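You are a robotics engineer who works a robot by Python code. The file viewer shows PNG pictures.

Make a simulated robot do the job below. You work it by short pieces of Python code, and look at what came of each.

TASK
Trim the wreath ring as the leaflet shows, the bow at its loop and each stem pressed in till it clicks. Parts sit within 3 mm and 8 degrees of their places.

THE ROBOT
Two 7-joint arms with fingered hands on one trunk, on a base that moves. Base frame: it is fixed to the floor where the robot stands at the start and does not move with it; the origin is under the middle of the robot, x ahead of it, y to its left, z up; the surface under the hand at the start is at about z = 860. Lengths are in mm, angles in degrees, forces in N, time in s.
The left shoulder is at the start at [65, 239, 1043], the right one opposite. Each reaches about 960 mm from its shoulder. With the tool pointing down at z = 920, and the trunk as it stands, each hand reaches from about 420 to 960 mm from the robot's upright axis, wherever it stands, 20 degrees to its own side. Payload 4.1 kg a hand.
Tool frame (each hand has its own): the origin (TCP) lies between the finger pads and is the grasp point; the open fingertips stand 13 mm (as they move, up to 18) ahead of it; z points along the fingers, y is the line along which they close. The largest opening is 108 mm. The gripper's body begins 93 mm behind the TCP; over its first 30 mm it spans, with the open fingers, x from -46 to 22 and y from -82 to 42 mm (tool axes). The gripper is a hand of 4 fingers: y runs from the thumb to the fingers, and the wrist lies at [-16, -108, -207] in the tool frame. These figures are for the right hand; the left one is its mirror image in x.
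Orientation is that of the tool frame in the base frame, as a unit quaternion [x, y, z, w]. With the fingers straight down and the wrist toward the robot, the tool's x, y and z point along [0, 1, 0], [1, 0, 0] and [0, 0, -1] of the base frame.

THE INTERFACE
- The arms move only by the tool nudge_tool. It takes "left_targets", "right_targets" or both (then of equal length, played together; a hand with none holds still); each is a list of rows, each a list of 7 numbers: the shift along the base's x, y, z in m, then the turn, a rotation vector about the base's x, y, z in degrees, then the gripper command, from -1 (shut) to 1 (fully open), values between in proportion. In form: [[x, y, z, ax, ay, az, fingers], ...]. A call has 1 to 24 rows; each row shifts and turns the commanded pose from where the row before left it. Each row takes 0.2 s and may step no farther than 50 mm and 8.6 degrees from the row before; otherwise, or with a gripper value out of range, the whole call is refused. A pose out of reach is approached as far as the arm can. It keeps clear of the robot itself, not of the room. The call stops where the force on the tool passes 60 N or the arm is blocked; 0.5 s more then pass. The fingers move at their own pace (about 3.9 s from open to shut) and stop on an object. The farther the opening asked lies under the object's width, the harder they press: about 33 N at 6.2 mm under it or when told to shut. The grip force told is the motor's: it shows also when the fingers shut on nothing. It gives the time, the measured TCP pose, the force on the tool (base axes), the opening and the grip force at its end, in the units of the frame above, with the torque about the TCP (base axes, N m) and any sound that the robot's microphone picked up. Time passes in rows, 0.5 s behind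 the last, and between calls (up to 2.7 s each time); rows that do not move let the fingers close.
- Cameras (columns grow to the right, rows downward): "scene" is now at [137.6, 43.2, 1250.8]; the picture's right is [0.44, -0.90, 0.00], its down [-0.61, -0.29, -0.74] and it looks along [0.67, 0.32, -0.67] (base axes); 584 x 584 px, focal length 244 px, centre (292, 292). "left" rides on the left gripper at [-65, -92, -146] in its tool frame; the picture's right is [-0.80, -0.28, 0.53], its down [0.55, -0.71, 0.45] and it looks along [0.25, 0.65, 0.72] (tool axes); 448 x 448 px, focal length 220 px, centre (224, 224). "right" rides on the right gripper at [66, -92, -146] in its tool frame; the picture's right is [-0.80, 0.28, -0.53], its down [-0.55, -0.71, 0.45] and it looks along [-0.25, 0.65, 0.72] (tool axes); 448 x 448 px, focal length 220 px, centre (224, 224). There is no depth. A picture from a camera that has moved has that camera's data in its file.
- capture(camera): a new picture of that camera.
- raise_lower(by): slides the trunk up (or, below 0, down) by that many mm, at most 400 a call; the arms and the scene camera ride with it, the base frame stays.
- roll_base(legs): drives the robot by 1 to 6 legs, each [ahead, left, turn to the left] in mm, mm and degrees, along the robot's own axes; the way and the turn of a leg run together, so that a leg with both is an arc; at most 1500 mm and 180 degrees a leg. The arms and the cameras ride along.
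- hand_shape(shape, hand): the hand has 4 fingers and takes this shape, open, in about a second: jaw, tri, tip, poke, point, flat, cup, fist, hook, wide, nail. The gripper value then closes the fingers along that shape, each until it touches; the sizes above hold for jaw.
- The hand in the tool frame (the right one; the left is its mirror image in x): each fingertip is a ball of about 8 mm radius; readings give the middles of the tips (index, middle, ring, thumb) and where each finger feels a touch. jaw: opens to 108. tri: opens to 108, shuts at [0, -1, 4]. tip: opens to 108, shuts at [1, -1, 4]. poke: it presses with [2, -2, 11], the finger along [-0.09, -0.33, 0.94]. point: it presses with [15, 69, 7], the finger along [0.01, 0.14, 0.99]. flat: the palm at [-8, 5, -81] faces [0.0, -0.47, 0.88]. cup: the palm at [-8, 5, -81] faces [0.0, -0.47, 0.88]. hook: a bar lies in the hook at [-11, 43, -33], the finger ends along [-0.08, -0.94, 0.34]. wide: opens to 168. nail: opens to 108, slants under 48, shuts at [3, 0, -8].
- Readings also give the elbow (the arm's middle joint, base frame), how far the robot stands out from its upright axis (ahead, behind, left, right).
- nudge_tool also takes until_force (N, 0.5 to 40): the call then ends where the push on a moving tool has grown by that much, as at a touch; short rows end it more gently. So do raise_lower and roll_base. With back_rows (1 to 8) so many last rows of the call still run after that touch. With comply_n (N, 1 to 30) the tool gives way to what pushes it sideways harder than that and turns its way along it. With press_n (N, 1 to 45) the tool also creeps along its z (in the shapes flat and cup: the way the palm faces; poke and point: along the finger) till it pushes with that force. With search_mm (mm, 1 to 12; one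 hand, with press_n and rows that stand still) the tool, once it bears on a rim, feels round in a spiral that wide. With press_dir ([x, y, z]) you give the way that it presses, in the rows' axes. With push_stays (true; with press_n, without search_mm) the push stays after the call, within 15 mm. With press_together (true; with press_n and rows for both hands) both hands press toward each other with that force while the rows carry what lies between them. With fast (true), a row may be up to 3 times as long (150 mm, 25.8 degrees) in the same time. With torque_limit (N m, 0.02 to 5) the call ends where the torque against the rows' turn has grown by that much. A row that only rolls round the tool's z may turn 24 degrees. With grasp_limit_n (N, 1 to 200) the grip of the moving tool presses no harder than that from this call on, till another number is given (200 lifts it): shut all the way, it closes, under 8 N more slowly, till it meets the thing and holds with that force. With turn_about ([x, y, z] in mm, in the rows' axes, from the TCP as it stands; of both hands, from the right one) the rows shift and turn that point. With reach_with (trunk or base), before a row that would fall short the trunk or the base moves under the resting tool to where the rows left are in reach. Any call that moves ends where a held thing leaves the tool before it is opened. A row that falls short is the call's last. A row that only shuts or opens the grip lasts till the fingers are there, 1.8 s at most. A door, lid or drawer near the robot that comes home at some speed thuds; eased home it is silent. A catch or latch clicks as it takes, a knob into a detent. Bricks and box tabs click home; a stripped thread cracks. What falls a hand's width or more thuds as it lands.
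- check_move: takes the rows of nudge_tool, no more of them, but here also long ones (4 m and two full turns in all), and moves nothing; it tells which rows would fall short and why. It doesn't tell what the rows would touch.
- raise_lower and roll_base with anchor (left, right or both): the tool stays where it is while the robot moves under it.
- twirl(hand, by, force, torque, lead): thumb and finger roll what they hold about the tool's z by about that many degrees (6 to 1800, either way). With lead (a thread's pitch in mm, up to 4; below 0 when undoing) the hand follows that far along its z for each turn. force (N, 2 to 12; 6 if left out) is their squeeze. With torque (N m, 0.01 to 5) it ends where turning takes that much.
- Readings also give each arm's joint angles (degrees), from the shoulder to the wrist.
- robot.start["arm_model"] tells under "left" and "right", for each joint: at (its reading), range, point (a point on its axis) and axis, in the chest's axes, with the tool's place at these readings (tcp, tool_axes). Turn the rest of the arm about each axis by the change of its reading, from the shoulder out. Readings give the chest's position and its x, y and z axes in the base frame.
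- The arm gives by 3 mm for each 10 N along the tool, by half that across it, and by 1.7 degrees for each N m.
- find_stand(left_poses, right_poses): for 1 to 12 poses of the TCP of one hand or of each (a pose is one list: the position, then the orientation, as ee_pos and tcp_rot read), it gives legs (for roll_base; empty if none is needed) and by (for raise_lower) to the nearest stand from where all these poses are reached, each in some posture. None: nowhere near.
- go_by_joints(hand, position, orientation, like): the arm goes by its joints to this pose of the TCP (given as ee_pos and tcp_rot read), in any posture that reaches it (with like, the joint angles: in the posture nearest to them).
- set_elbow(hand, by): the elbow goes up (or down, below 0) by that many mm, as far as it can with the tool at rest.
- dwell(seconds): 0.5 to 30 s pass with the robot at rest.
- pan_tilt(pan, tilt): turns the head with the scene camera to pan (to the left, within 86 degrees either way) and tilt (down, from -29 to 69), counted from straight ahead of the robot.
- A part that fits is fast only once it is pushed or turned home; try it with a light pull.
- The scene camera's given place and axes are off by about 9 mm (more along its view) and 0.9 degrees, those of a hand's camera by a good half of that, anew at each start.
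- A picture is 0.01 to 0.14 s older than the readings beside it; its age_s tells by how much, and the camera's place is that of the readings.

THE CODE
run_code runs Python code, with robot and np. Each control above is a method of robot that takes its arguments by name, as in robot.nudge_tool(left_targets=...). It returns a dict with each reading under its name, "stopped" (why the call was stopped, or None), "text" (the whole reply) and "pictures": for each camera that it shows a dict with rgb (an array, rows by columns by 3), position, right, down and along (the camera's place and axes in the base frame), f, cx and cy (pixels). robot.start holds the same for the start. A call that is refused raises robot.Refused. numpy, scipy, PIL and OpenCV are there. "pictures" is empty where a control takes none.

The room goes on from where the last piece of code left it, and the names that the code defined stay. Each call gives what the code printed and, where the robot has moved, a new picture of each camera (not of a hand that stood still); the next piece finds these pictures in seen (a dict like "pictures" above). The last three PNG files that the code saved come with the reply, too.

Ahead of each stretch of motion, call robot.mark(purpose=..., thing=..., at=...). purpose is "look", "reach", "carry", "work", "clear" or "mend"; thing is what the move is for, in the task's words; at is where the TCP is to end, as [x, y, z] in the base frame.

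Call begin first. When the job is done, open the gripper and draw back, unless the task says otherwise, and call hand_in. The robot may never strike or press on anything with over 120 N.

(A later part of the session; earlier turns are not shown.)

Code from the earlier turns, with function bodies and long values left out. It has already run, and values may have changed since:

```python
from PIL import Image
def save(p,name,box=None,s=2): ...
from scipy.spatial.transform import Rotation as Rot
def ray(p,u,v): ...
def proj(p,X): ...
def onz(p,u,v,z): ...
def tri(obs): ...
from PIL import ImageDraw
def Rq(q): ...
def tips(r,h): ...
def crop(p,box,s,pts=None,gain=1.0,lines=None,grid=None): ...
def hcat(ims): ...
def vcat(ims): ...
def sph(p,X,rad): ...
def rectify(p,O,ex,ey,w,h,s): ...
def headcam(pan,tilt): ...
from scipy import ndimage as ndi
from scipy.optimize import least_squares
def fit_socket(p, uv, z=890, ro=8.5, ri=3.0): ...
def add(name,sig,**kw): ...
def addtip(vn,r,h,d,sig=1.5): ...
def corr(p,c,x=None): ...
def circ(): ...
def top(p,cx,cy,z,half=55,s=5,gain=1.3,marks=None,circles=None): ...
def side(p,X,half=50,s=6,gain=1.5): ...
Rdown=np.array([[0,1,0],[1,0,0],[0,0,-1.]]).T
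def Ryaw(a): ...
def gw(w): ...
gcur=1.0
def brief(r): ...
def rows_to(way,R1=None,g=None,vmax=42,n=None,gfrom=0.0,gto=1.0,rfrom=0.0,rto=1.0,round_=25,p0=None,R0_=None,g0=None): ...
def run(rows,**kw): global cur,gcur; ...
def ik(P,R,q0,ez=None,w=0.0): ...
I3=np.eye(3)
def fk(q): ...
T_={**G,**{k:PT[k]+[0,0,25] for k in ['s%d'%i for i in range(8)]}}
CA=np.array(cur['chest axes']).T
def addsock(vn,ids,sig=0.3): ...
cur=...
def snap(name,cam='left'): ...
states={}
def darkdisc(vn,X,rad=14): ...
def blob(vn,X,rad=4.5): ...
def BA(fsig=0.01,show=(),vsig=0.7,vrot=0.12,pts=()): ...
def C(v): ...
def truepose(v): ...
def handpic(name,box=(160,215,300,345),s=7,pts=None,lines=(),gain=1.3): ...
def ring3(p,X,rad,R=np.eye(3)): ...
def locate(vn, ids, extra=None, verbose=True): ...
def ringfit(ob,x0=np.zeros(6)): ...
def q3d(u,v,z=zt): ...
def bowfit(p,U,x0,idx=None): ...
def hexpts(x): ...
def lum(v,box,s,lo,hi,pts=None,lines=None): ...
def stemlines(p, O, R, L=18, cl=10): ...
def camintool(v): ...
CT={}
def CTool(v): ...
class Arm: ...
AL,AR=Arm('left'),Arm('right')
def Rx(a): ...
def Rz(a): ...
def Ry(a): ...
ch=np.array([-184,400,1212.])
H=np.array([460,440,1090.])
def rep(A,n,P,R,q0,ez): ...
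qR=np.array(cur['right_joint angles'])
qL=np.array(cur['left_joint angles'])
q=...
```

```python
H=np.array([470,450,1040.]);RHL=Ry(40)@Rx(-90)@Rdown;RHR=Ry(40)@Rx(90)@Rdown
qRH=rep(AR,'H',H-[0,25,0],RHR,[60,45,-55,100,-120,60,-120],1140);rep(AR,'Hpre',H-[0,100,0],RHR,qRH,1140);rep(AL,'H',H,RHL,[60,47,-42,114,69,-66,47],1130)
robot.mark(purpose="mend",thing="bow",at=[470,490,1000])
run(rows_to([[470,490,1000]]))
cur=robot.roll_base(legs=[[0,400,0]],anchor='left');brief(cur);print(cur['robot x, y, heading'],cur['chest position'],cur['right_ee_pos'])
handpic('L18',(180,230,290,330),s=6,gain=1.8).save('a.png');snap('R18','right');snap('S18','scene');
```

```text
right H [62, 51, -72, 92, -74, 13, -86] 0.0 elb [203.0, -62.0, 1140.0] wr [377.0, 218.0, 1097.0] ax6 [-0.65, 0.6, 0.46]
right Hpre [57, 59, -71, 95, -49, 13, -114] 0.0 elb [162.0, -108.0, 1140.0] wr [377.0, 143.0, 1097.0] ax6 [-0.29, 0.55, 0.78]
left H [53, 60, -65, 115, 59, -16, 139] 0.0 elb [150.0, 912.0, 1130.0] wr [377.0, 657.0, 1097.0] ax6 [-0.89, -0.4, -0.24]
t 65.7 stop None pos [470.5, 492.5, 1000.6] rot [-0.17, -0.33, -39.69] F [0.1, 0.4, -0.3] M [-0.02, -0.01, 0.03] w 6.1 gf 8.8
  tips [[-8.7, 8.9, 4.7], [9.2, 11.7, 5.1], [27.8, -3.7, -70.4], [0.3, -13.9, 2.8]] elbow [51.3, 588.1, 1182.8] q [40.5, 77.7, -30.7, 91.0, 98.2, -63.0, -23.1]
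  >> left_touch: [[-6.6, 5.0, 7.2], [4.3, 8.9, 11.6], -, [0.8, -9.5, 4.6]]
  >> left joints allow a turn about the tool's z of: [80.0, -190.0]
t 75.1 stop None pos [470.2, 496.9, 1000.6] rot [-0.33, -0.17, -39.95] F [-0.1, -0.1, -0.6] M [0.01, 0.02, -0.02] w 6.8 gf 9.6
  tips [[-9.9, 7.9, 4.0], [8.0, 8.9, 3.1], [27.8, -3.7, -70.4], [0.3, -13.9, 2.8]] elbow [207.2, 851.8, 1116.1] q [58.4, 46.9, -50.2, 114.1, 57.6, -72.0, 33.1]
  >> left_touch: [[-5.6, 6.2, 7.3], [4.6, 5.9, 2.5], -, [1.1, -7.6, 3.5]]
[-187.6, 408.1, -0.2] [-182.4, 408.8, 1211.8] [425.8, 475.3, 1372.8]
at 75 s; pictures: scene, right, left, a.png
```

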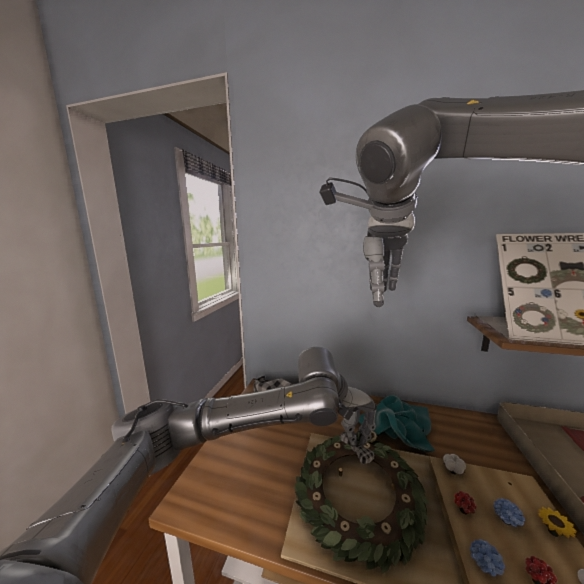

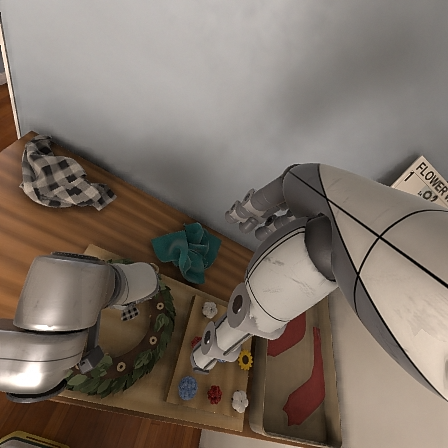

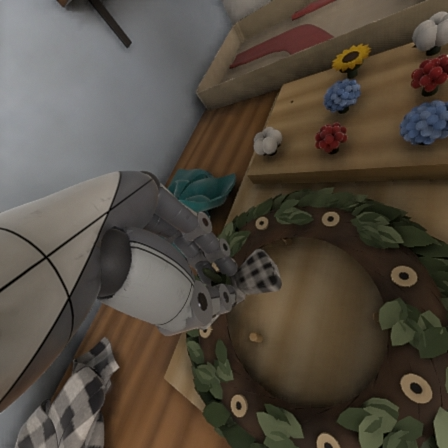

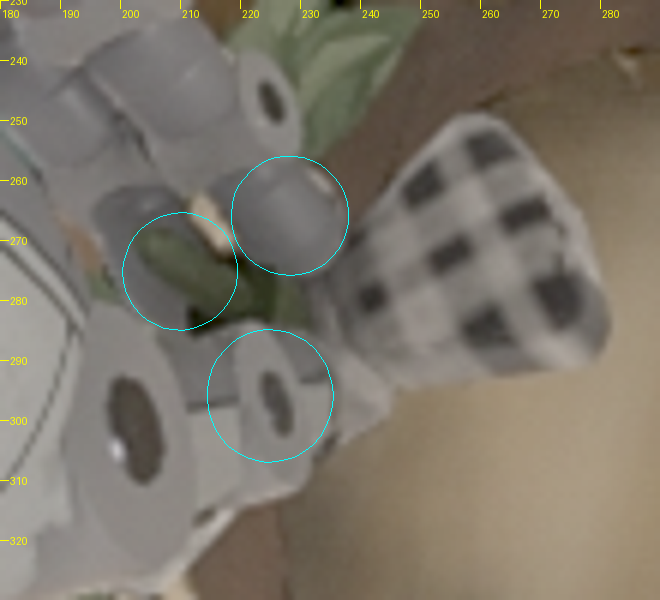

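```python
ch=np.array(cur['chest position']);CA=np.array(cur['chest axes']).T
G_={'left':gcur,'right':1.0}
def pose(h,r=None):
    r=cur if r is None else r;return np.array(r[h+'_ee_pos'],float),Rq(r[h+'_tcp_rot'])
def plan(h,way,R1=None,g=None,**kw):
    P,R=pose(h);kw.setdefault('p0',P);kw.setdefault('R0_',R);kw.setdefault('g0',G_[h]);return rows_to(way,R1,g,**kw)
def brief(r,hs=('left','right')):
    print('t',r['time'],'stop',r['stopped'])
    for h in hs:
        R=Rq(r[h+'_tcp_rot']);rv=np.degrees(Rot.from_matrix(R@Rdown.T).as_rotvec())
        print(' ',h,'pos',r[h+'_ee_pos'],'rot',rv.round(1).tolist(),'F',r[h+'_force'],'M',r[h+'_moment'],'w',r[h+'_grip_width'],'gf',r[h+'_grip_force'])
        print('    tips',r[h+'_fingertips'],'elbow',r[h+'_elbow'],'q',r[h+'_joint angles'])
    known=['time','trunk','robot x','stands','chest','head','stopped','left joints allow','right joints allow']+[h+k for h in('left','right') for k in('_ee','_tcp','_force:','_moment:','_grip','_shape','_fingertips','_joint','_elbow')]
    for l in r['text'].split('\n'):
        if not l.startswith(tuple(known)): print('  >>',l)
def go(left=None,right=None,**kw):
    global cur
    if left is not None: kw['left_targets']=[[float(x) for x in r] for r in left]
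    if right is not None: kw['right_targets']=[[float(x) for x in r] for r in right]
    cur=robot.nudge_tool(**kw);hs=[]
    if left is not None: G_['left']=left[-1][6];hs.append('left')
    if right is not None: G_['right']=right[-1][6];hs.append('right')
    brief(cur,hs);return cur
def chk(left=None,right=None):
    kw={}
    if left is not None: kw['left_targets']=left
    if right is not None: kw['right_targets']=right
    print(len(left or right),'rows:',' | '.join(l[:330] for l in robot.check_move(**kw)['text'].split('\n') if 'fingertips' not in l))
H=np.array([460,480,1020.]);RHL=Ry(70)@Rx(-90)@Rdown;RHR=Ry(70)@Rx(90)@Rdown
qRH=rep(AR,'H',H-[0,25,0],RHR,[60,45,-55,100,-120,60,-120],1150);rep(AR,'Hpre',H-[0,100,0],RHR,qRH,1150);rep(AL,'H',H,RHL,[60,47,-42,114,69,-66,47],1130)
print('cams',H+RHL@CT['left'][0],H-[0,25,0]+RHR@CT['right'][0])
rl=plan('left',[[465,500,1030],H],RHL,n=24);rr_=plan('right',[[430,370,1220],[455,380,1060],H-[0,85,0]],RHR,gw(50),n=24,round_=60)
print(np.abs(np.array(rl)[:,3:6]).max(),np.linalg.norm(np.array(rl)[:,3:6],axis=1).max(),np.linalg.norm(np.array(rr_)[:,3:6],axis=1).max())
chk(rl,rr_)
```

```text
right H [67, 47, -75, 87, -61, 30, -72] 0.0 elb [224.0, -27.0, 1150.0] wr [408.0, 248.0, 1116.0] ax6 [-0.55, 0.57, 0.61]
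right Hpre [62, 55, -72, 89, -54, 34, -83] 0.0 elb [189.0, -76.0, 1150.0] wr [408.0, 173.0, 1116.0] ax6 [-0.39, 0.6, 0.7]
left H [53, 59, -53, 110, 99, -41, 128] 0.0 elb [154.0, 919.0, 1130.0] wr [408.0, 687.0, 1116.0] ax6 [-0.79, -0.48, 0.38]
cams [ 490.2  626.2 1128.6] [ 489.   308.9 1128. ]
5.234265464595038 8.22948161080835 6.8007010934864205
24 rows: every row is in reach
at 75 s; pictures: scene
```

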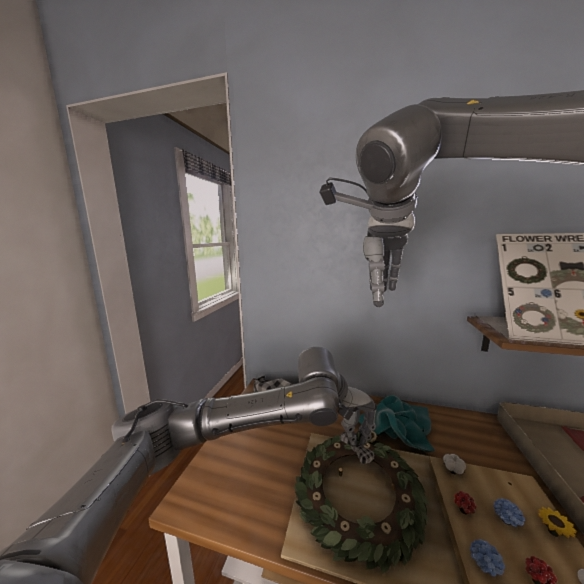

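```python
robot.mark(purpose="mend",thing="bow",at=[460,452,1020])
cur=robot.hand_shape(shape='tri',hand='right')
go(rl,rr_)
snap('L19');snap('R19','right');snap('S19','scene')
def ov(v,box,s,hs=('left','right'),gain=1.6,pts=None,lines=()):
    p=C(v);L=[sph(p,t,8) for h in hs for t in tips(states[v],h)[[0,1,3]]]
    return crop(p,box,s,lines=L+list(lines),pts=None if pts is None else proj(p,pts),grid=10,gain=gain)
hcat([ov('L19',(185,230,325,350),6),ov('R19',(125,230,265,350),6)]).save('a.png')
```

```text
t 81.3 stop None
  left pos [460.8, 479.1, 1019.6] rot [-77.3, 54.4, 54.6] F [1.0, -0.3, -0.5] M [0.01, -0.01, -0.01] w 6.6 gf 11.8
    tips [[-10.0, 6.6, 4.4], [10.2, 8.9, 4.4], [27.8, -3.7, -70.4], [0.5, -12.9, 2.9]] elbow [134.7, 865.2, 1009.3] q [37.3, 42.9, -26.1, 110.8, 84.6, -65.4, 129.9]
  right pos [458.3, 394.1, 1021.2] rot [77.6, 54.5, -54.3] F [0.2, 0.1, -0.9] M [0.01, 0.0, 0.0] w 50.2 gf 0.0
    tips [[9.5, 33.5, 3.6], [-10.0, 33.3, 3.7], [-26.0, -8.3, -59.4], [-3.0, -32.7, 3.0]] elbow [195.2, -71.3, 1156.9] q [64.1, 55.0, -74.7, 90.5, -53.3, 31.7, -81.8]
  >> left_touch: [[-4.8, 4.9, 4.9], [7.7, 5.7, 2.6], -, [1.3, -6.7, 3.4]]
at 81 s; pictures: scene, right, left, a.png
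```

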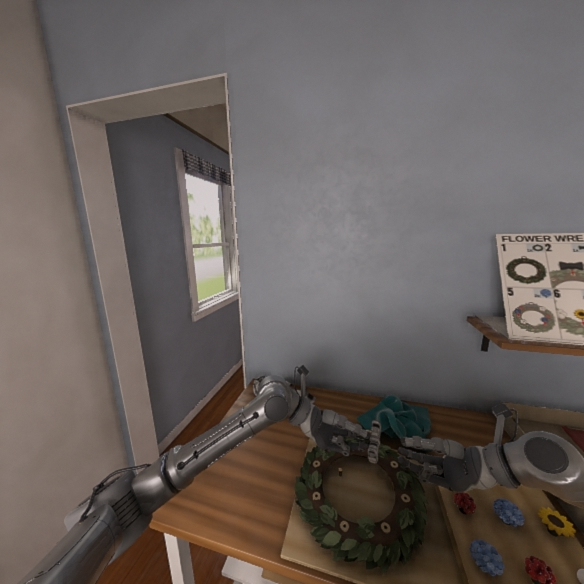

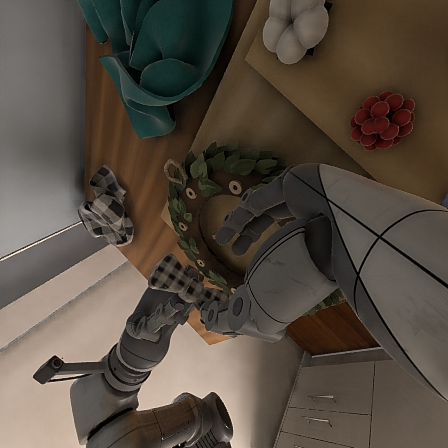

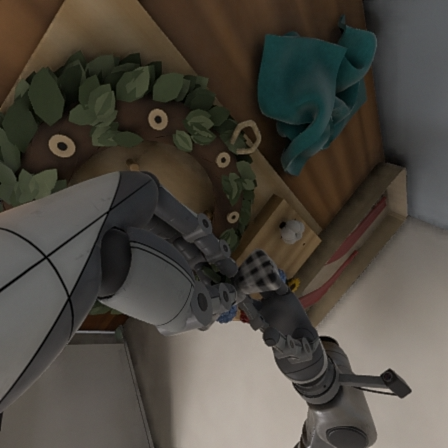

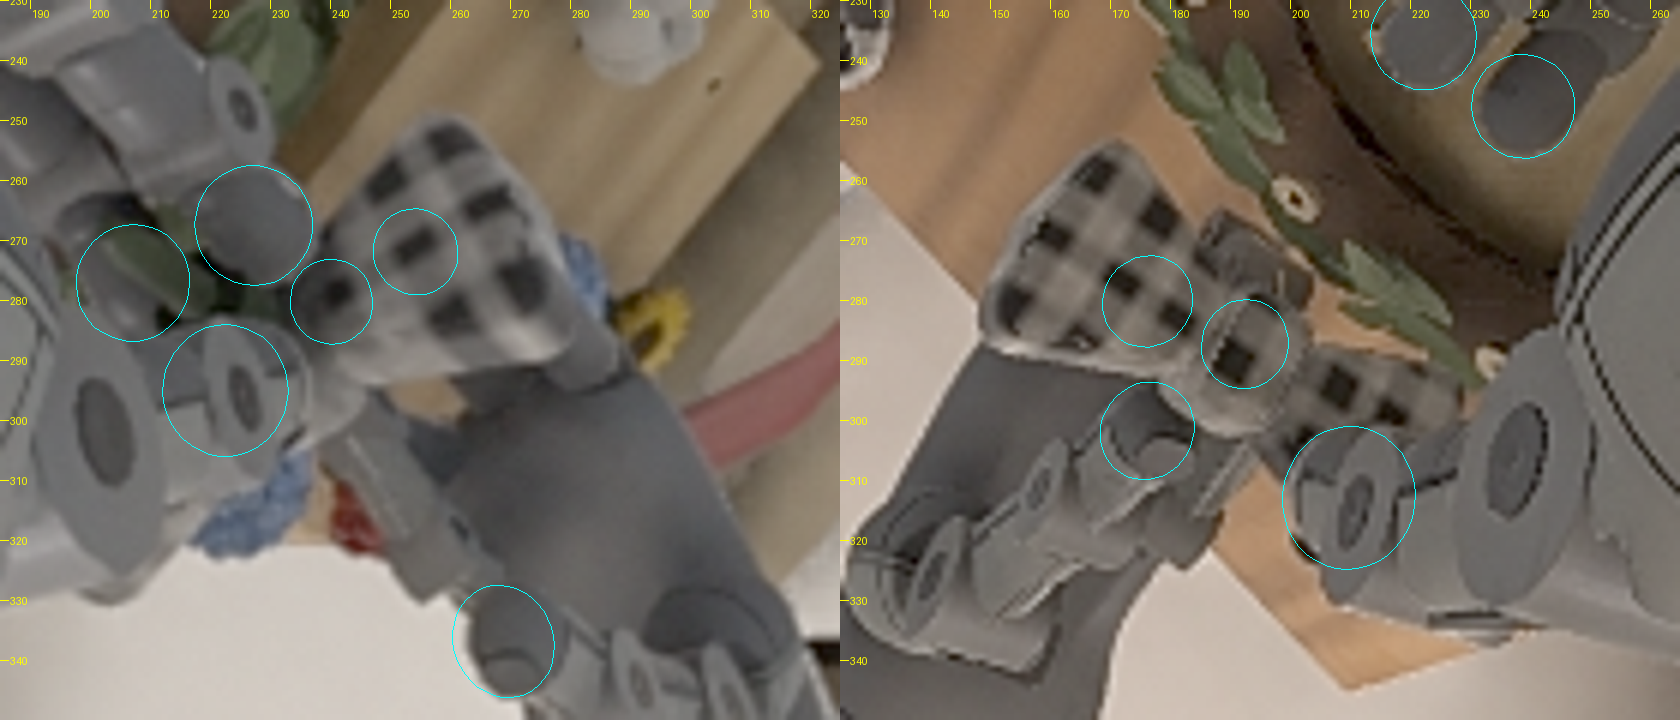

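```python
def face(p,O,R,half=55,s=5,gain=1.8):
    # view of the plane through O; picture up = R[:,0], picture left = R[:,1]
    a=rectify(p,np.array(O)+half*R[:,0]+half*R[:,1],-R[:,1],-R[:,0],2*half,2*half,s)
    a=(255*(a/255.)**(1/gain)).astype(np.uint8);im=Image.fromarray(a);d=ImageDraw.Draw(im)
    for k in range(-(half//10)*10,half+1,10):
        for j in range(-(half//10)*10,half+1,10):
            x,y=(half+k)*s,(half+j)*s;w=6 if k==0==j else 1
            d.line([(x-w,y),(x+w,y)],fill=(0,255,0));d.line([(x,y-w),(x,y+w)],fill=(0,255,0))
    return im
PL,RL=pose('left');Rb=np.stack([-RL[:,1],RL[:,0],RL[:,2]],1);Ob=PL+RL@[-0.7,-0.5,2.5]
Bh=np.array([578,150.2,893.3])
vcat([hcat([face(C('R0'),Bh+[0,0,30.3],Rz(6.8)),face(C('R19'),Ob+Rb[:,2]*30.3,Rb),face(C('L2'),Bh+[0,0,30.3],Rz(6.8))]),
hcat([face(C('L14'),[481.5,499.7,889],Rz(-40)),face(C('L19'),Ob+Rb[:,2]*10,np.stack([RL[:,1],RL[:,0],-RL[:,2]],1)),crop(C('S19'),(345,410,405,470),9,gain=2,pts=proj(C('S19'),[Ob+Rb@[0,y,z] for y in(-43,0,43) for z in (10,30)]))])]).save('a.png')
```

```text
at 81 s; pictures: a.png
```

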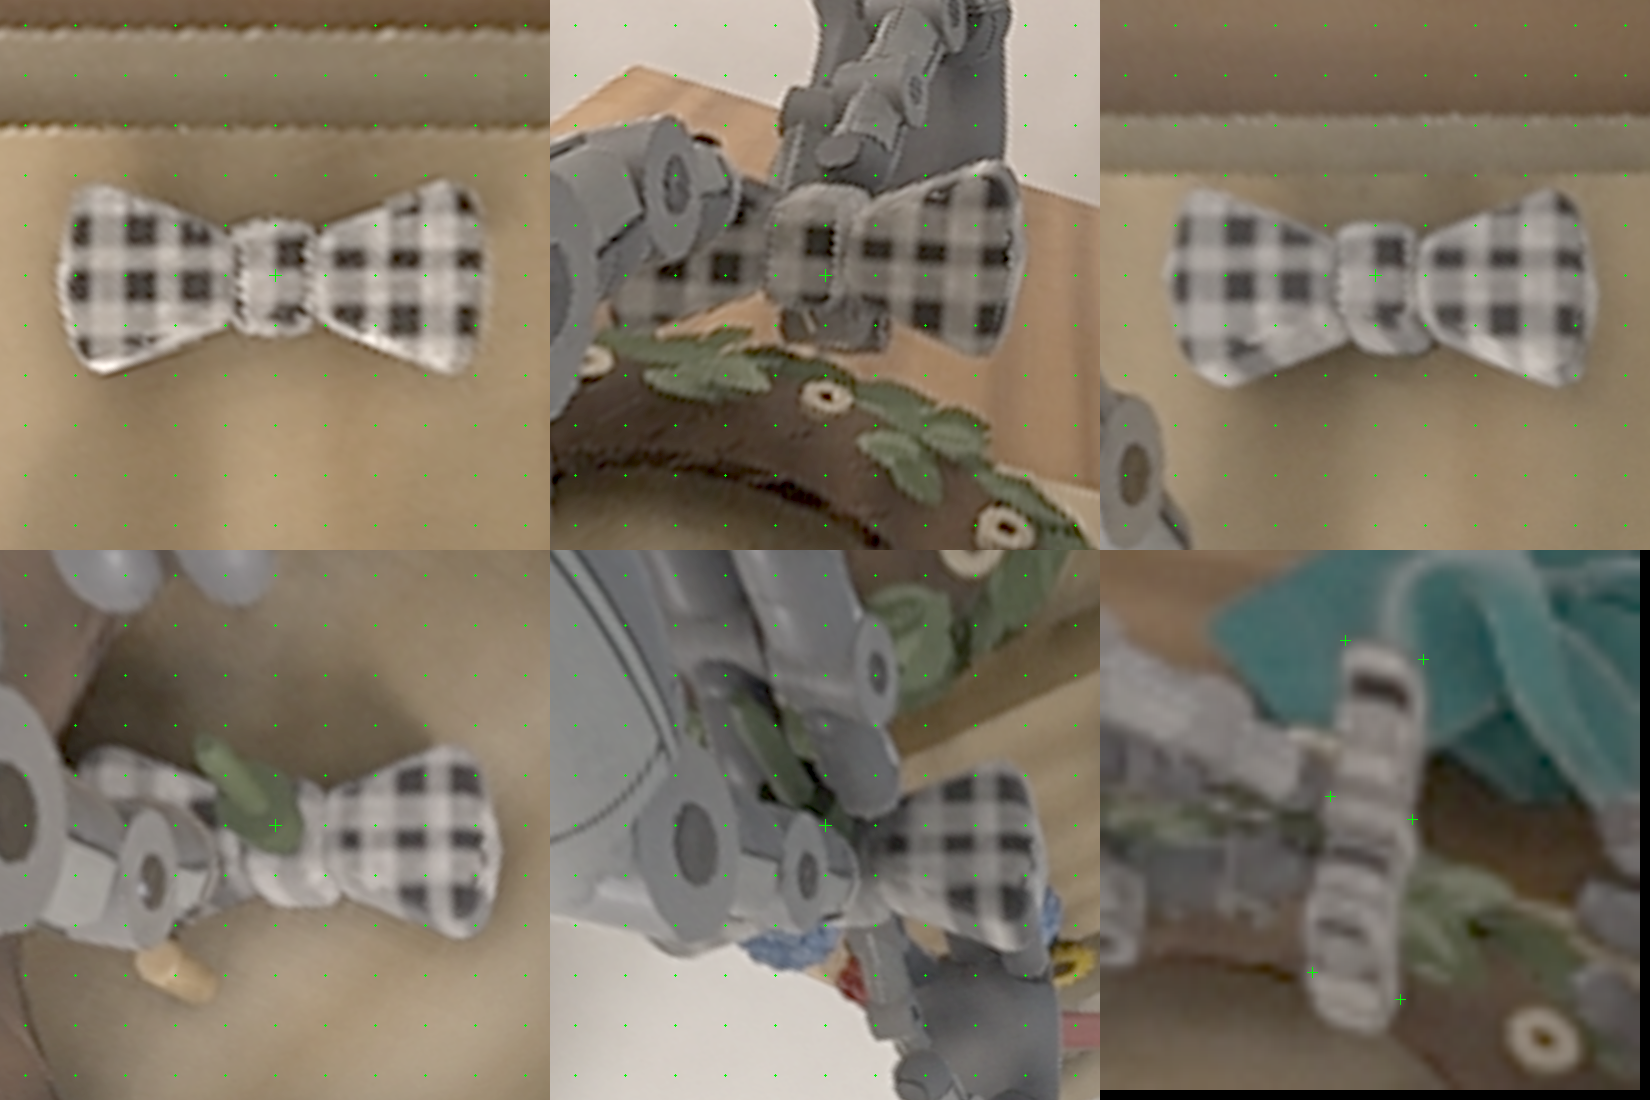

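```python
def blob2(p,X,R,rad=4.5):
    X=np.array(X,float)
    for it in range(5):
        a=rectify(p,X+rad*R[:,0]+rad*R[:,1],-R[:,1],-R[:,0],2*rad,2*rad,10).astype(float).mean(-1)
        w=np.clip(np.percentile(a,45)-a,0,None);v,u=ndi.center_of_mass(w);X=X+(rad-v/10)*R[:,0]+(rad-u/10)*R[:,1]
    return proj(p,X),X
mp=[(291,253),(347,258),(404,258),(404,319),(349,318),(463,258),(463,319),(196,286),(141,286),(141,232),(195,232)]
BM=[]
for u,v in mp:
    X=Bh+Rz(6.8)@[55-v/5,55-u/5,30.3];o=[(C(vn),*blob2(C(vn),X,Rz(6.8))[0]) for vn in (['R0','L2','L3'] if u>270 else ['R0','L2'])]
    Xt,e=tri(o);BM.append(Rz(6.8).T@(Xt-Bh));print(BM[-1],e)
BM=np.array(BM)
ip=[(818,241),(876,246),(931,251),(930,311),(877,305),(994,252),(992,320),(727,268)]
U=np.array([blob2(C('R19'),Ob+Rb@[55-v/5,55-(u-550)/5,30.3],Rb)[0] for u,v in ip])
def f(x):
    R=Rb@Rot.from_rotvec(np.radians(x[3:])).as_matrix();O=Ob+Rb@x[:3]
    return np.r_[((proj(C('R19'),O+BM[:8]@R.T)-U)/0.5).ravel(),x[:3]/2.0,x[3:]/[4,6,10],(proj(C('L19'),O-R[:,2]*19.5)-[203,270])/2,(proj(C('L19'),O)-[218,278.5])/2]
s=least_squares(f,np.zeros(6));print(s.x,s.fun)
Rb2=Rb@Rot.from_rotvec(np.radians(s.x[3:])).as_matrix();Ob2=Ob+Rb@s.x[:3]
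RG=np.stack([-Rb2[:,1],-Rb2[:,0],-Rb2[:,2]],1);PG=Ob2+Rb2[:,2]*25.5
PR,RR=pose('right');print(PG,np.linalg.det(RG),np.degrees(Rot.from_matrix(RR.T@RG).as_rotvec()),RR.T@(PG-PR))
rr_=plan('right',[PG-RG[:,2]*30,PG],RG,gw(42),n=9,rto=0.5);chk(right=rr_)
```

```text
[ 4.6 -3.3 30.4] [0.1, 0.2, 0.2]
[  3.4 -14.8  30.2] [0.0, 0.1, 0.1]
[  3.4 -25.9  30.2] [0.0, 0.1, 0.1]
[ -8.8 -25.9  29.9] [0.0, 0.1, 0.1]
[ -8.  -14.6  29.1] [0.1, 0.3, 0.2]
[  3.5 -38.9  29.4] [0.1, 0.1, 0.2]
[ -8.7 -38.6  28.2] [0.2, 0.1, 0.2]
[-2.2 15.9 30.4] [0.0, 0.0]
[-2.2 27.  30.5] [0.1, 0.1]
[ 8.8 27.  30.4] [0.1, 0.1]
[ 8.4 15.9 29.6] [0.0, 0.0]
[-0.8  2.  -0.2 -5.   5.9 -2. ] [-0.4  0.7  0.4 -0.2  0.5 -0.3  0.4 -0.6  0.2  1.1  0.1 -0.3 -1.4 -0.2
 -0.1 -0.4 -0.4  1.  -0.1 -1.3  1.  -0.2  0.4 -0.2 -0.6  0.8]
[ 456.7  451.6 1020.5] 1.0000000000000007 [-5.7  5.2  2.2] [-1.7  0.3 57.5]
9 rows: every row is in reach
at 81 s; pictures: scene
```

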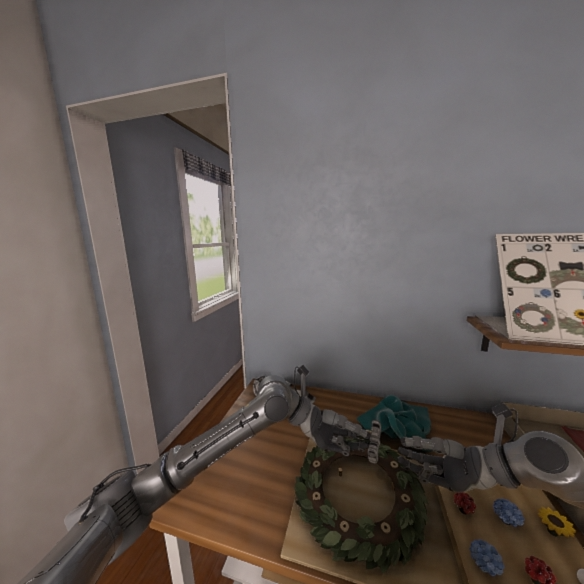

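```python
def f(x):
    R=Rb@Rot.from_rotvec(np.radians(x[3:])).as_matrix();O=Ob+Rb@x[:3]
    return np.r_[((proj(C('R19'),O+BM[:8]@R.T)-U)/0.7).ravel(),x[:3]/2.0,x[3:]/[1.0,4,10],(proj(C('L19'),O-R[:,2]*19.5)-[203,270])/2,(proj(C('L19'),O)-[218,278.5])/2]
s=least_squares(f,np.zeros(6));print(s.x,s.fun)
Rb2=Rb@Rot.from_rotvec(np.radians(s.x[3:])).as_matrix();Ob2=Ob+Rb@s.x[:3]
RG=np.stack([-Rb2[:,1],-Rb2[:,0],-Rb2[:,2]],1);PG=Ob2+Rb2[:,2]*27
robot.mark(purpose="mend",thing="bow",at=PG.round().tolist())
go(right=plan('right',[PG-RG[:,2]*30,PG],RG,gw(42),n=9,rto=0.5))
snap('L20');snap('R20','right');snap('S20','scene')
hcat([ov('L20',(185,230,315,340),6),ov('R20',(135,220,265,330),6,pts=Ob2+BM@Rb2.T)]).save('a.png')
ov('S20',(340,405,420,475),12,gain=2).save('b.png')
```

```text
[-0.9  3.5  0.6 -1.9  6.6 -3. ] [-0.3  0.4  0.  -0.4 -0.2 -0.5  0.1 -0.6  0.3  0.7 -0.6 -0.5 -1.3 -0.2
  0.8 -0.1 -0.5  1.8  0.3 -1.9  1.7 -0.3 -0.7  0.6 -1.1  1.4]
t 84.3 stop None
  right pos [455.6, 447.9, 1019.6] rot [74.3, 51.0, -62.1] F [0.7, -0.3, -0.4] M [-0.01, -0.01, 0.01] w 42.9 gf 0.0
    tips [[8.8, 28.9, 4.3], [-10.4, 28.4, 3.7], [-26.0, -8.3, -59.4], [-1.4, -29.9, 3.2]] elbow [232.1, -26.7, 1214.6] q [78.3, 51.2, -88.0, 92.1, -61.2, 25.8, -60.0]
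  >> left_touch: [[-4.6, 5.3, 5.1], [5.6, 6.2, 3.8], -, [1.0, -6.9, 3.7]]
at 84 s; pictures: scene, right, a.png, b.png
```

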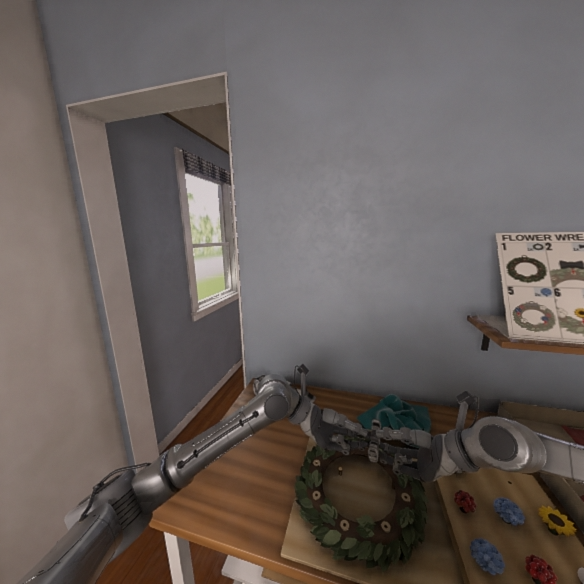

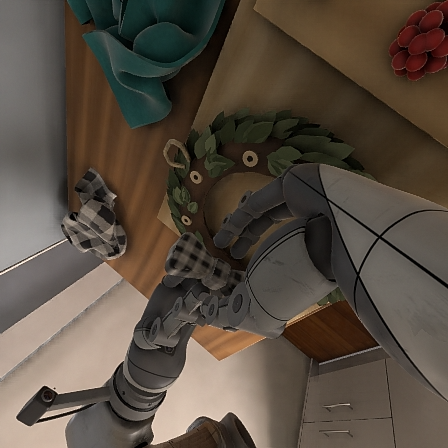

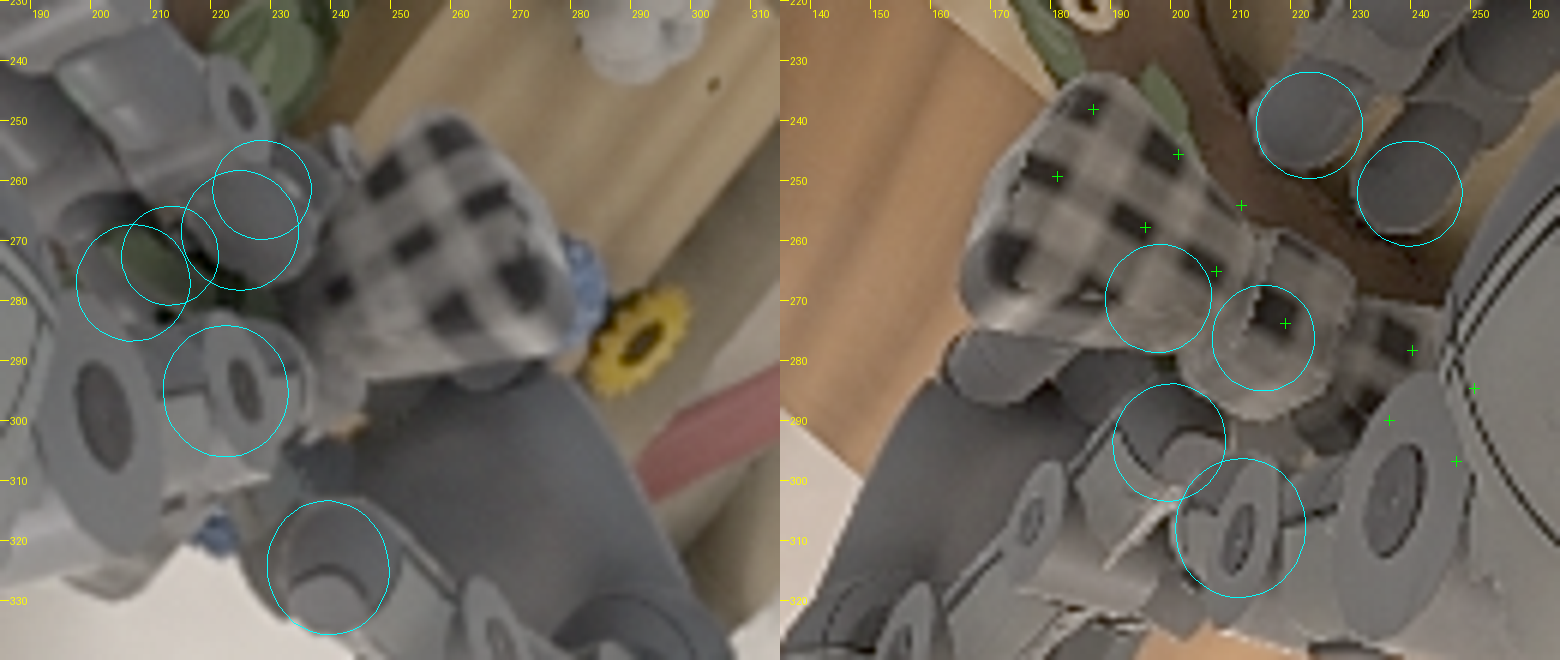

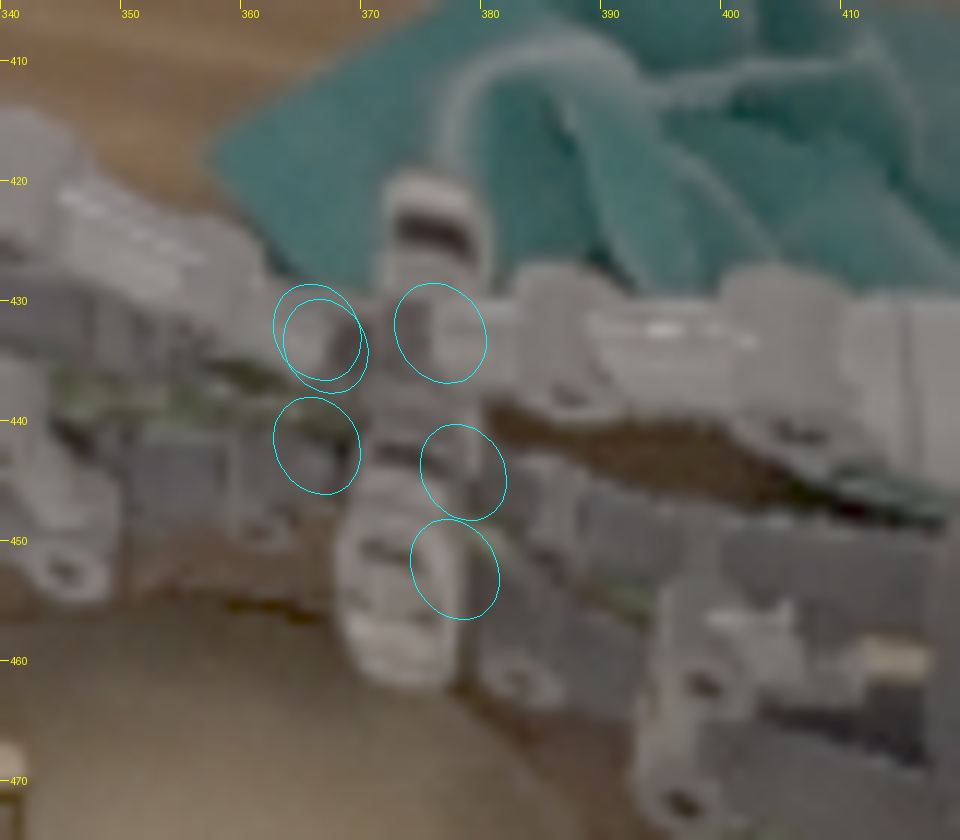

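```python
def bow_in_tool(v,U,idx,O0,R0m,sp=3,sr=(3,3,5)):
    pt=CTool(v)
    def f(x):
        R=R0m@Rot.from_rotvec(np.radians(x[3:])).as_matrix();O=O0+x[:3]
        return np.r_[((proj(pt,O+BM[idx]@R.T)-U)/0.5).ravel(),x[:3]/sp,x[3:]/np.array(sr)]
    s=least_squares(f,np.zeros(6));R=R0m@Rot.from_rotvec(np.radians(s.x[3:])).as_matrix();O=O0+s.x[:3]
    print('fit',s.x,'res',np.abs(s.fun[:-6]).max().round(1),'knot',O+R[:,2]*20.3,'shoulder',O,'pin',O-R[:,2]*19.5);return O,R
PR,RR=pose('right');p=C('R20')
U=np.array([blob2(p,X+RR@[2,1.5,0],Rb2,4)[0] for X in (Ob2+BM@Rb2.T)[[0,1,2,3,5,6,7]]]);print(U)
Ot,Rt=bow_in_tool('R20',U,[0,1,2,3,5,6,7],RR.T@(Ob2-PR),RR.T@Rb2)
print(proj(CTool('R20'),np.array(cur['right_fingertips'])))
```

```text
[[216.9 271.8]
 [205.6 264.3]
 [193.8 257.3]
 [198.7 245.6]
 [179.2 248.9]
 [186.3 237.8]
 [237.7 276.9]]
fit [-1.4  2.7  4.7  0.4 -0.3 -0. ] res 2.0 knot [-0.2  1.7 12.6] shoulder [-0.4  1.6 32.9] pin [-0.6  1.4 52.4]
[[221.9 239.9]
 [238.8 251.3]
 [303.8 275. ]
 [210.1 307.5]]
at 84 s; pictures: none, as the robot has not moved
```

```python
d=RR@[0.3,0.8,4.2]/2000
robot.mark(purpose="mend",thing="bow",at=(PR+d*2000).round().tolist())
go(right=[[*d,0,0,0,gw(37)],[*d,0,0,0,gw(32)],[0,0,0,0,0,0,-1],[0,0,0,0,0,0,-1],[0,0,0,0,0,0,-1]],grasp_limit_n=14)
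snap('L21');snap('R21','right');snap('S21','scene')
hcat([ov('L21',(185,230,315,340),6,hs=()),ov('R21',(135,220,265,330),6,hs=('right',))]).save('a.png')
ov('S21',(340,405,420,475),12,gain=2,hs=()).save('b.png')
```

```text
t 87.3 stop None
  right pos [456.8, 451.1, 1018.9] rot [74.3, 51.0, -62.1] F [0.0, 0.4, 0.0] M [-0.02, 0.01, -0.04] w 18.2 gf 13.5
    tips [[9.8, 13.7, 3.9], [-9.7, 14.3, 3.8], [-26.8, -6.1, -69.8], [-1.4, -19.5, 3.1]] elbow [234.4, -26.0, 1214.7] q [78.4, 50.6, -88.1, 91.7, -61.3, 25.6, -59.8]
  >> left_mean force: [0.0, -0.66, 0.48]
  >> left_touch: [[-4.9, 4.6, 4.5], [5.9, 6.4, 3.3], -, [0.8, -6.8, 3.4]]
  >> right_mean force: [0.0, 0.53, -0.04]
  >> right_touch: [[9.8, 7.7, 3.3], [-8.8, 9.7, 4.1], -, [-1.9, -12.9, 3.0]]
at 87 s; pictures: scene, right, a.png, b.png
```

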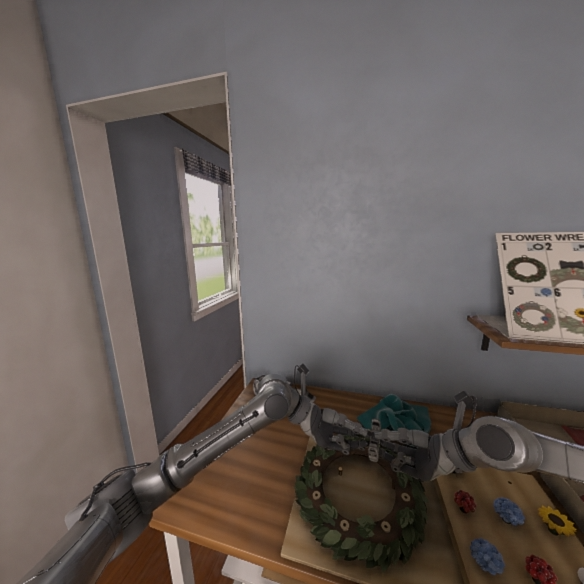

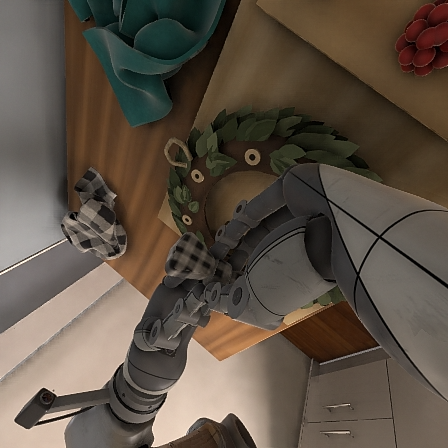

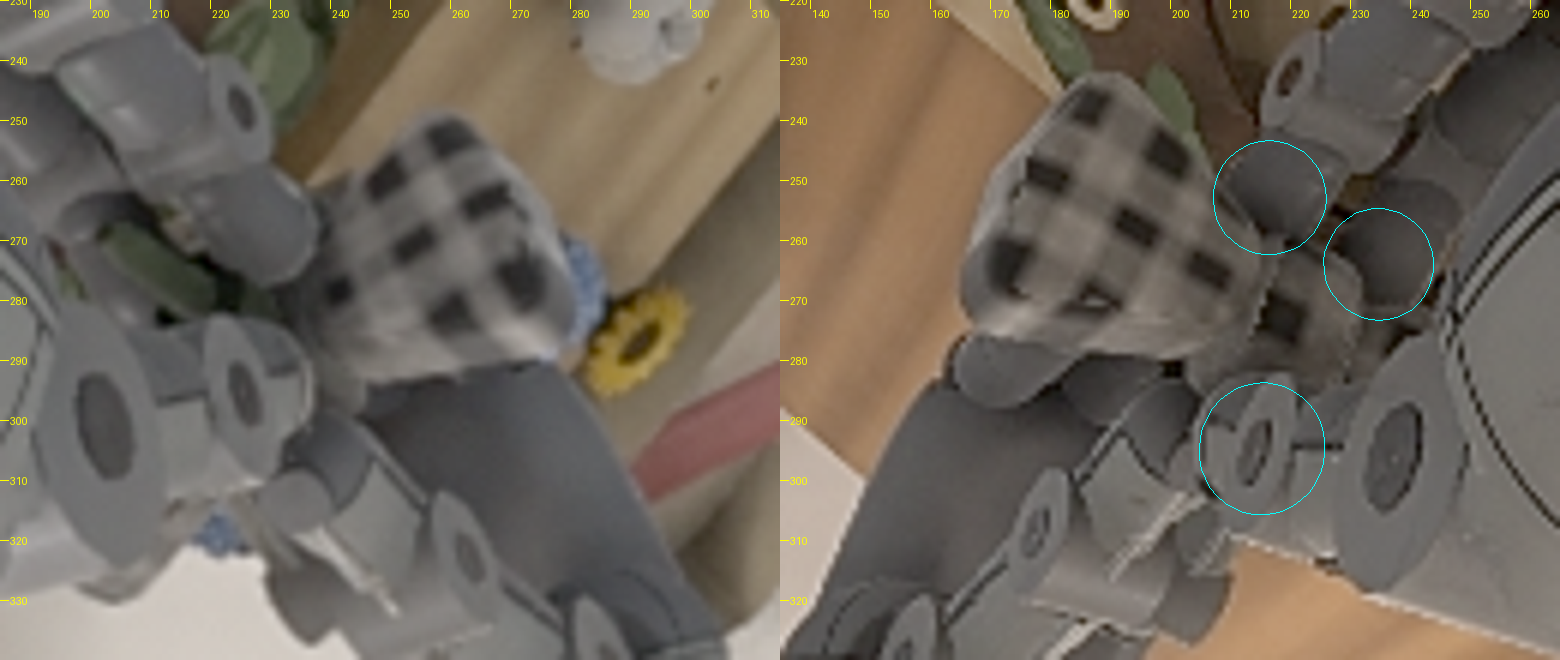

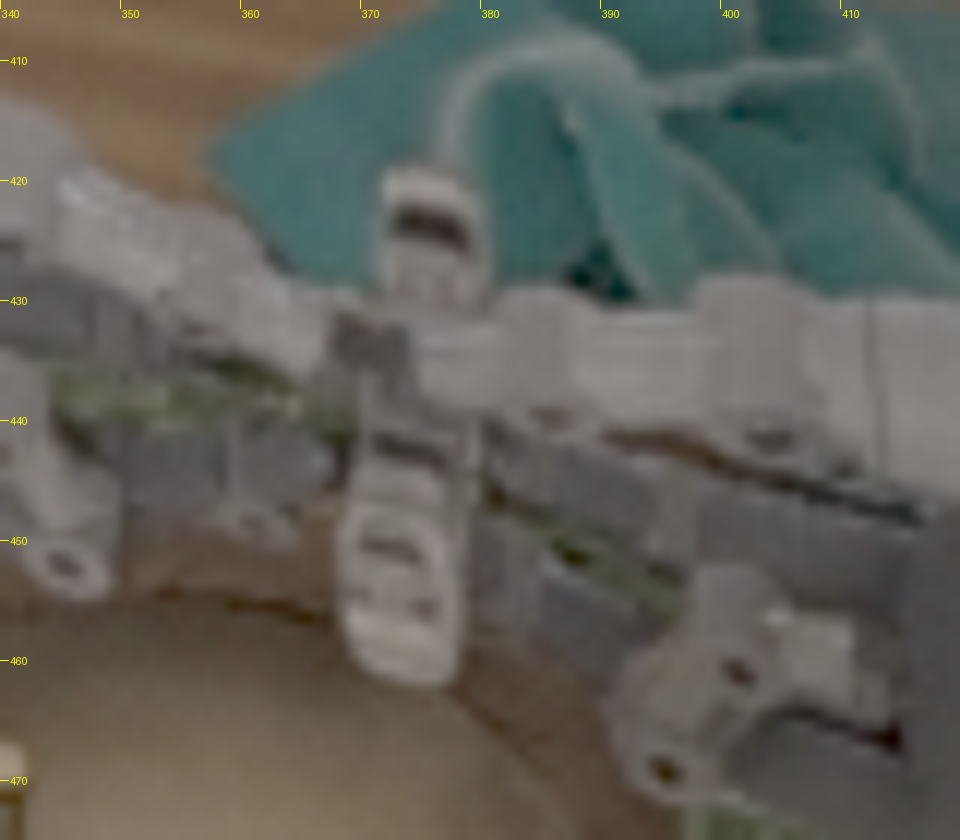

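```python
robot.mark(purpose="mend",thing="bow",at=[461,520,1020])
go(left=[[0,0,0,0,0,0,gw(30)],[0,.003,0,0,0,0,gw(40)],[0,.008,0,0,0,0,gw(50)],[0,.012,0,0,0,0,gw(60)],[0,.012,0,0,0,0,gw(70)],[0,.005,0,0,0,0,gw(70)]])
snap('L22');snap('R22','right');snap('S22','scene')
hcat([ov('L22',(205,250,295,330),9,hs=(),gain=2),ov('R22',(160,240,250,320),9,hs=(),gain=2)]).save('a.png')
ov('S22',(340,405,420,475),12,gain=2,hs=()).save('b.png')
```

```text
t 90.0 stop None
  left pos [459.8, 518.7, 1019.6] rot [-77.4, 54.3, 54.6] F [-0.1, -0.6, -0.2] M [-0.01, 0.01, -0.02] w 68.3 gf 0.0
    tips [[-10.2, 41.3, 4.9], [8.7, 42.1, 4.2], [27.1, -7.5, -59.9], [5.1, -41.6, 3.2]] elbow [118.1, 887.9, 1016.4] q [35.6, 46.4, -22.7, 110.1, 89.5, -66.8, 125.9]
  >> right_touch: [[8.6, 8.2, 4.2], [-8.8, 8.6, 4.0], -, [-0.6, -14.2, 3.1]]
at 90 s; pictures: scene, left, a.png, b.png
```

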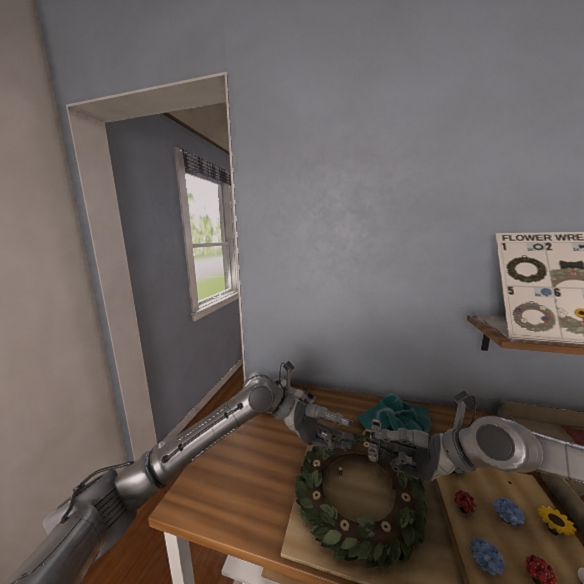

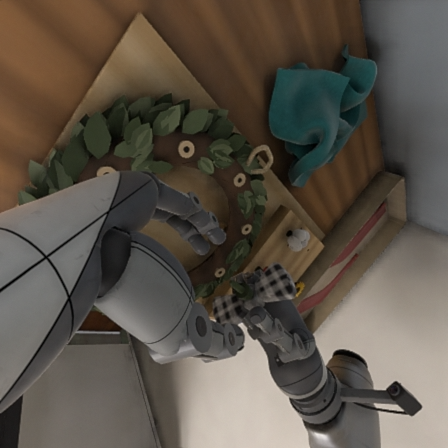

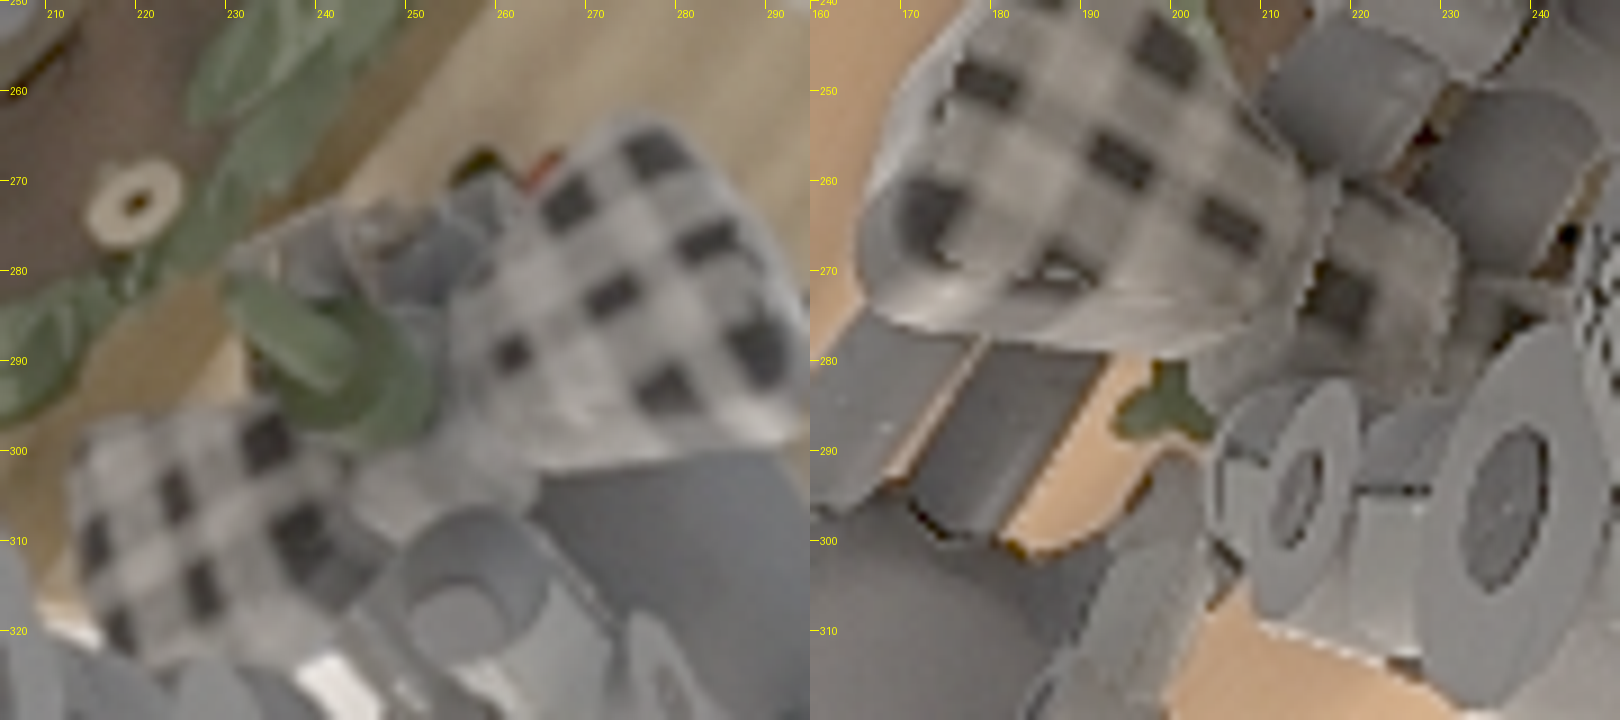

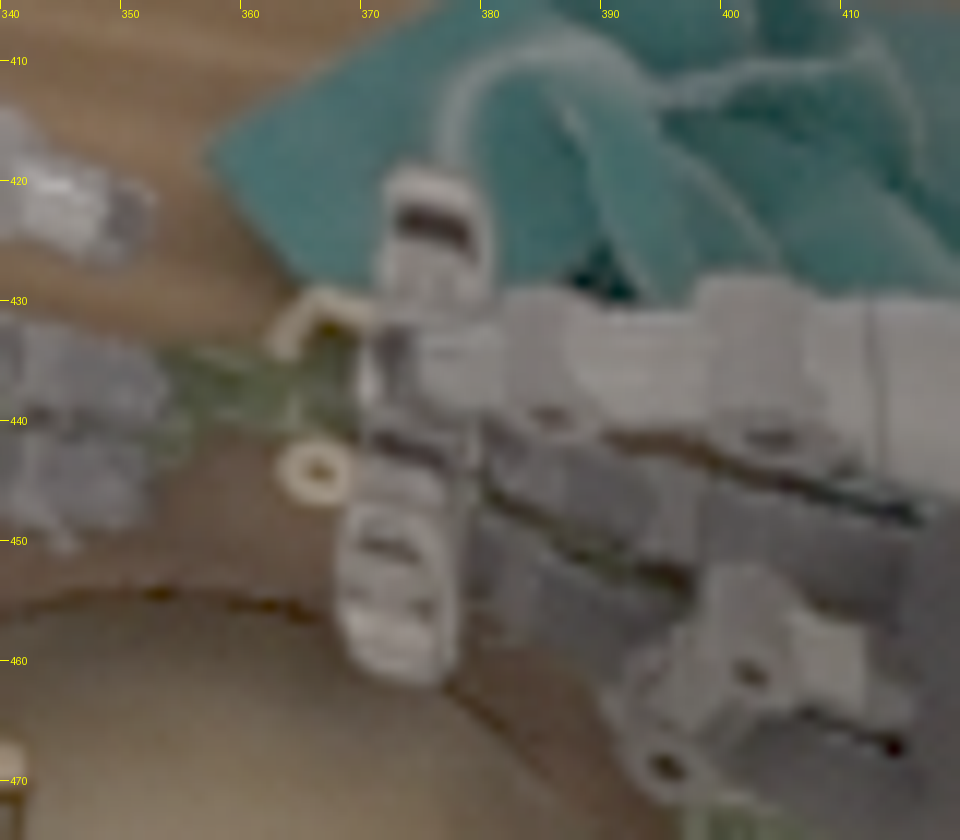

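```python
PR,RR=pose('right');Xt,e=tri([(C('R22'),195.5,286.5),(C('L22'),232.3,282)]);print('pin tip in right tool',RR.T@(Xt-PR),e)
robot.mark(purpose="mend",thing="wreath ring",at=[378,571,889])
rl=plan('left',[[420,580,1020],[378,571,980],[378,571,930]],Ryaw(-51.3),gw(88),n=24,round_=40)
rr_=plan('right',[[490,420,1030],[545,450,1000]],Ryaw(6.8),n=24,round_=40)
print(np.linalg.norm(np.array(rl)[:,3:6],axis=1).max());chk(rl,rr_)
Pq,Rq_=pose('left');zmin=[]
for r_ in rl:
    Pq=Pq+np.array(r_[:3])*1000;Rq_=Rot.from_rotvec(np.radians(r_[3:6])).as_matrix()@Rq_
    zmin.append(min((Pq+Rq_@c)[2] for c in [[a,b,c] for a in(-25,51) for b in(-70,78) for c in(-140,12)]))
print(np.round(zmin))
```

```text
pin tip in right tool [ 1.8 -3.9 44. ] [0.4, 0.4]
8.696543289215862
24 rows: every row is in reach
[929. 928. 927. 926. 926. 926. 927. 928. 930. 931. 932. 932. 931. 931.
 930. 929. 927. 925. 923. 922. 920. 919. 918. 918.]
at 90 s; pictures: scene
```

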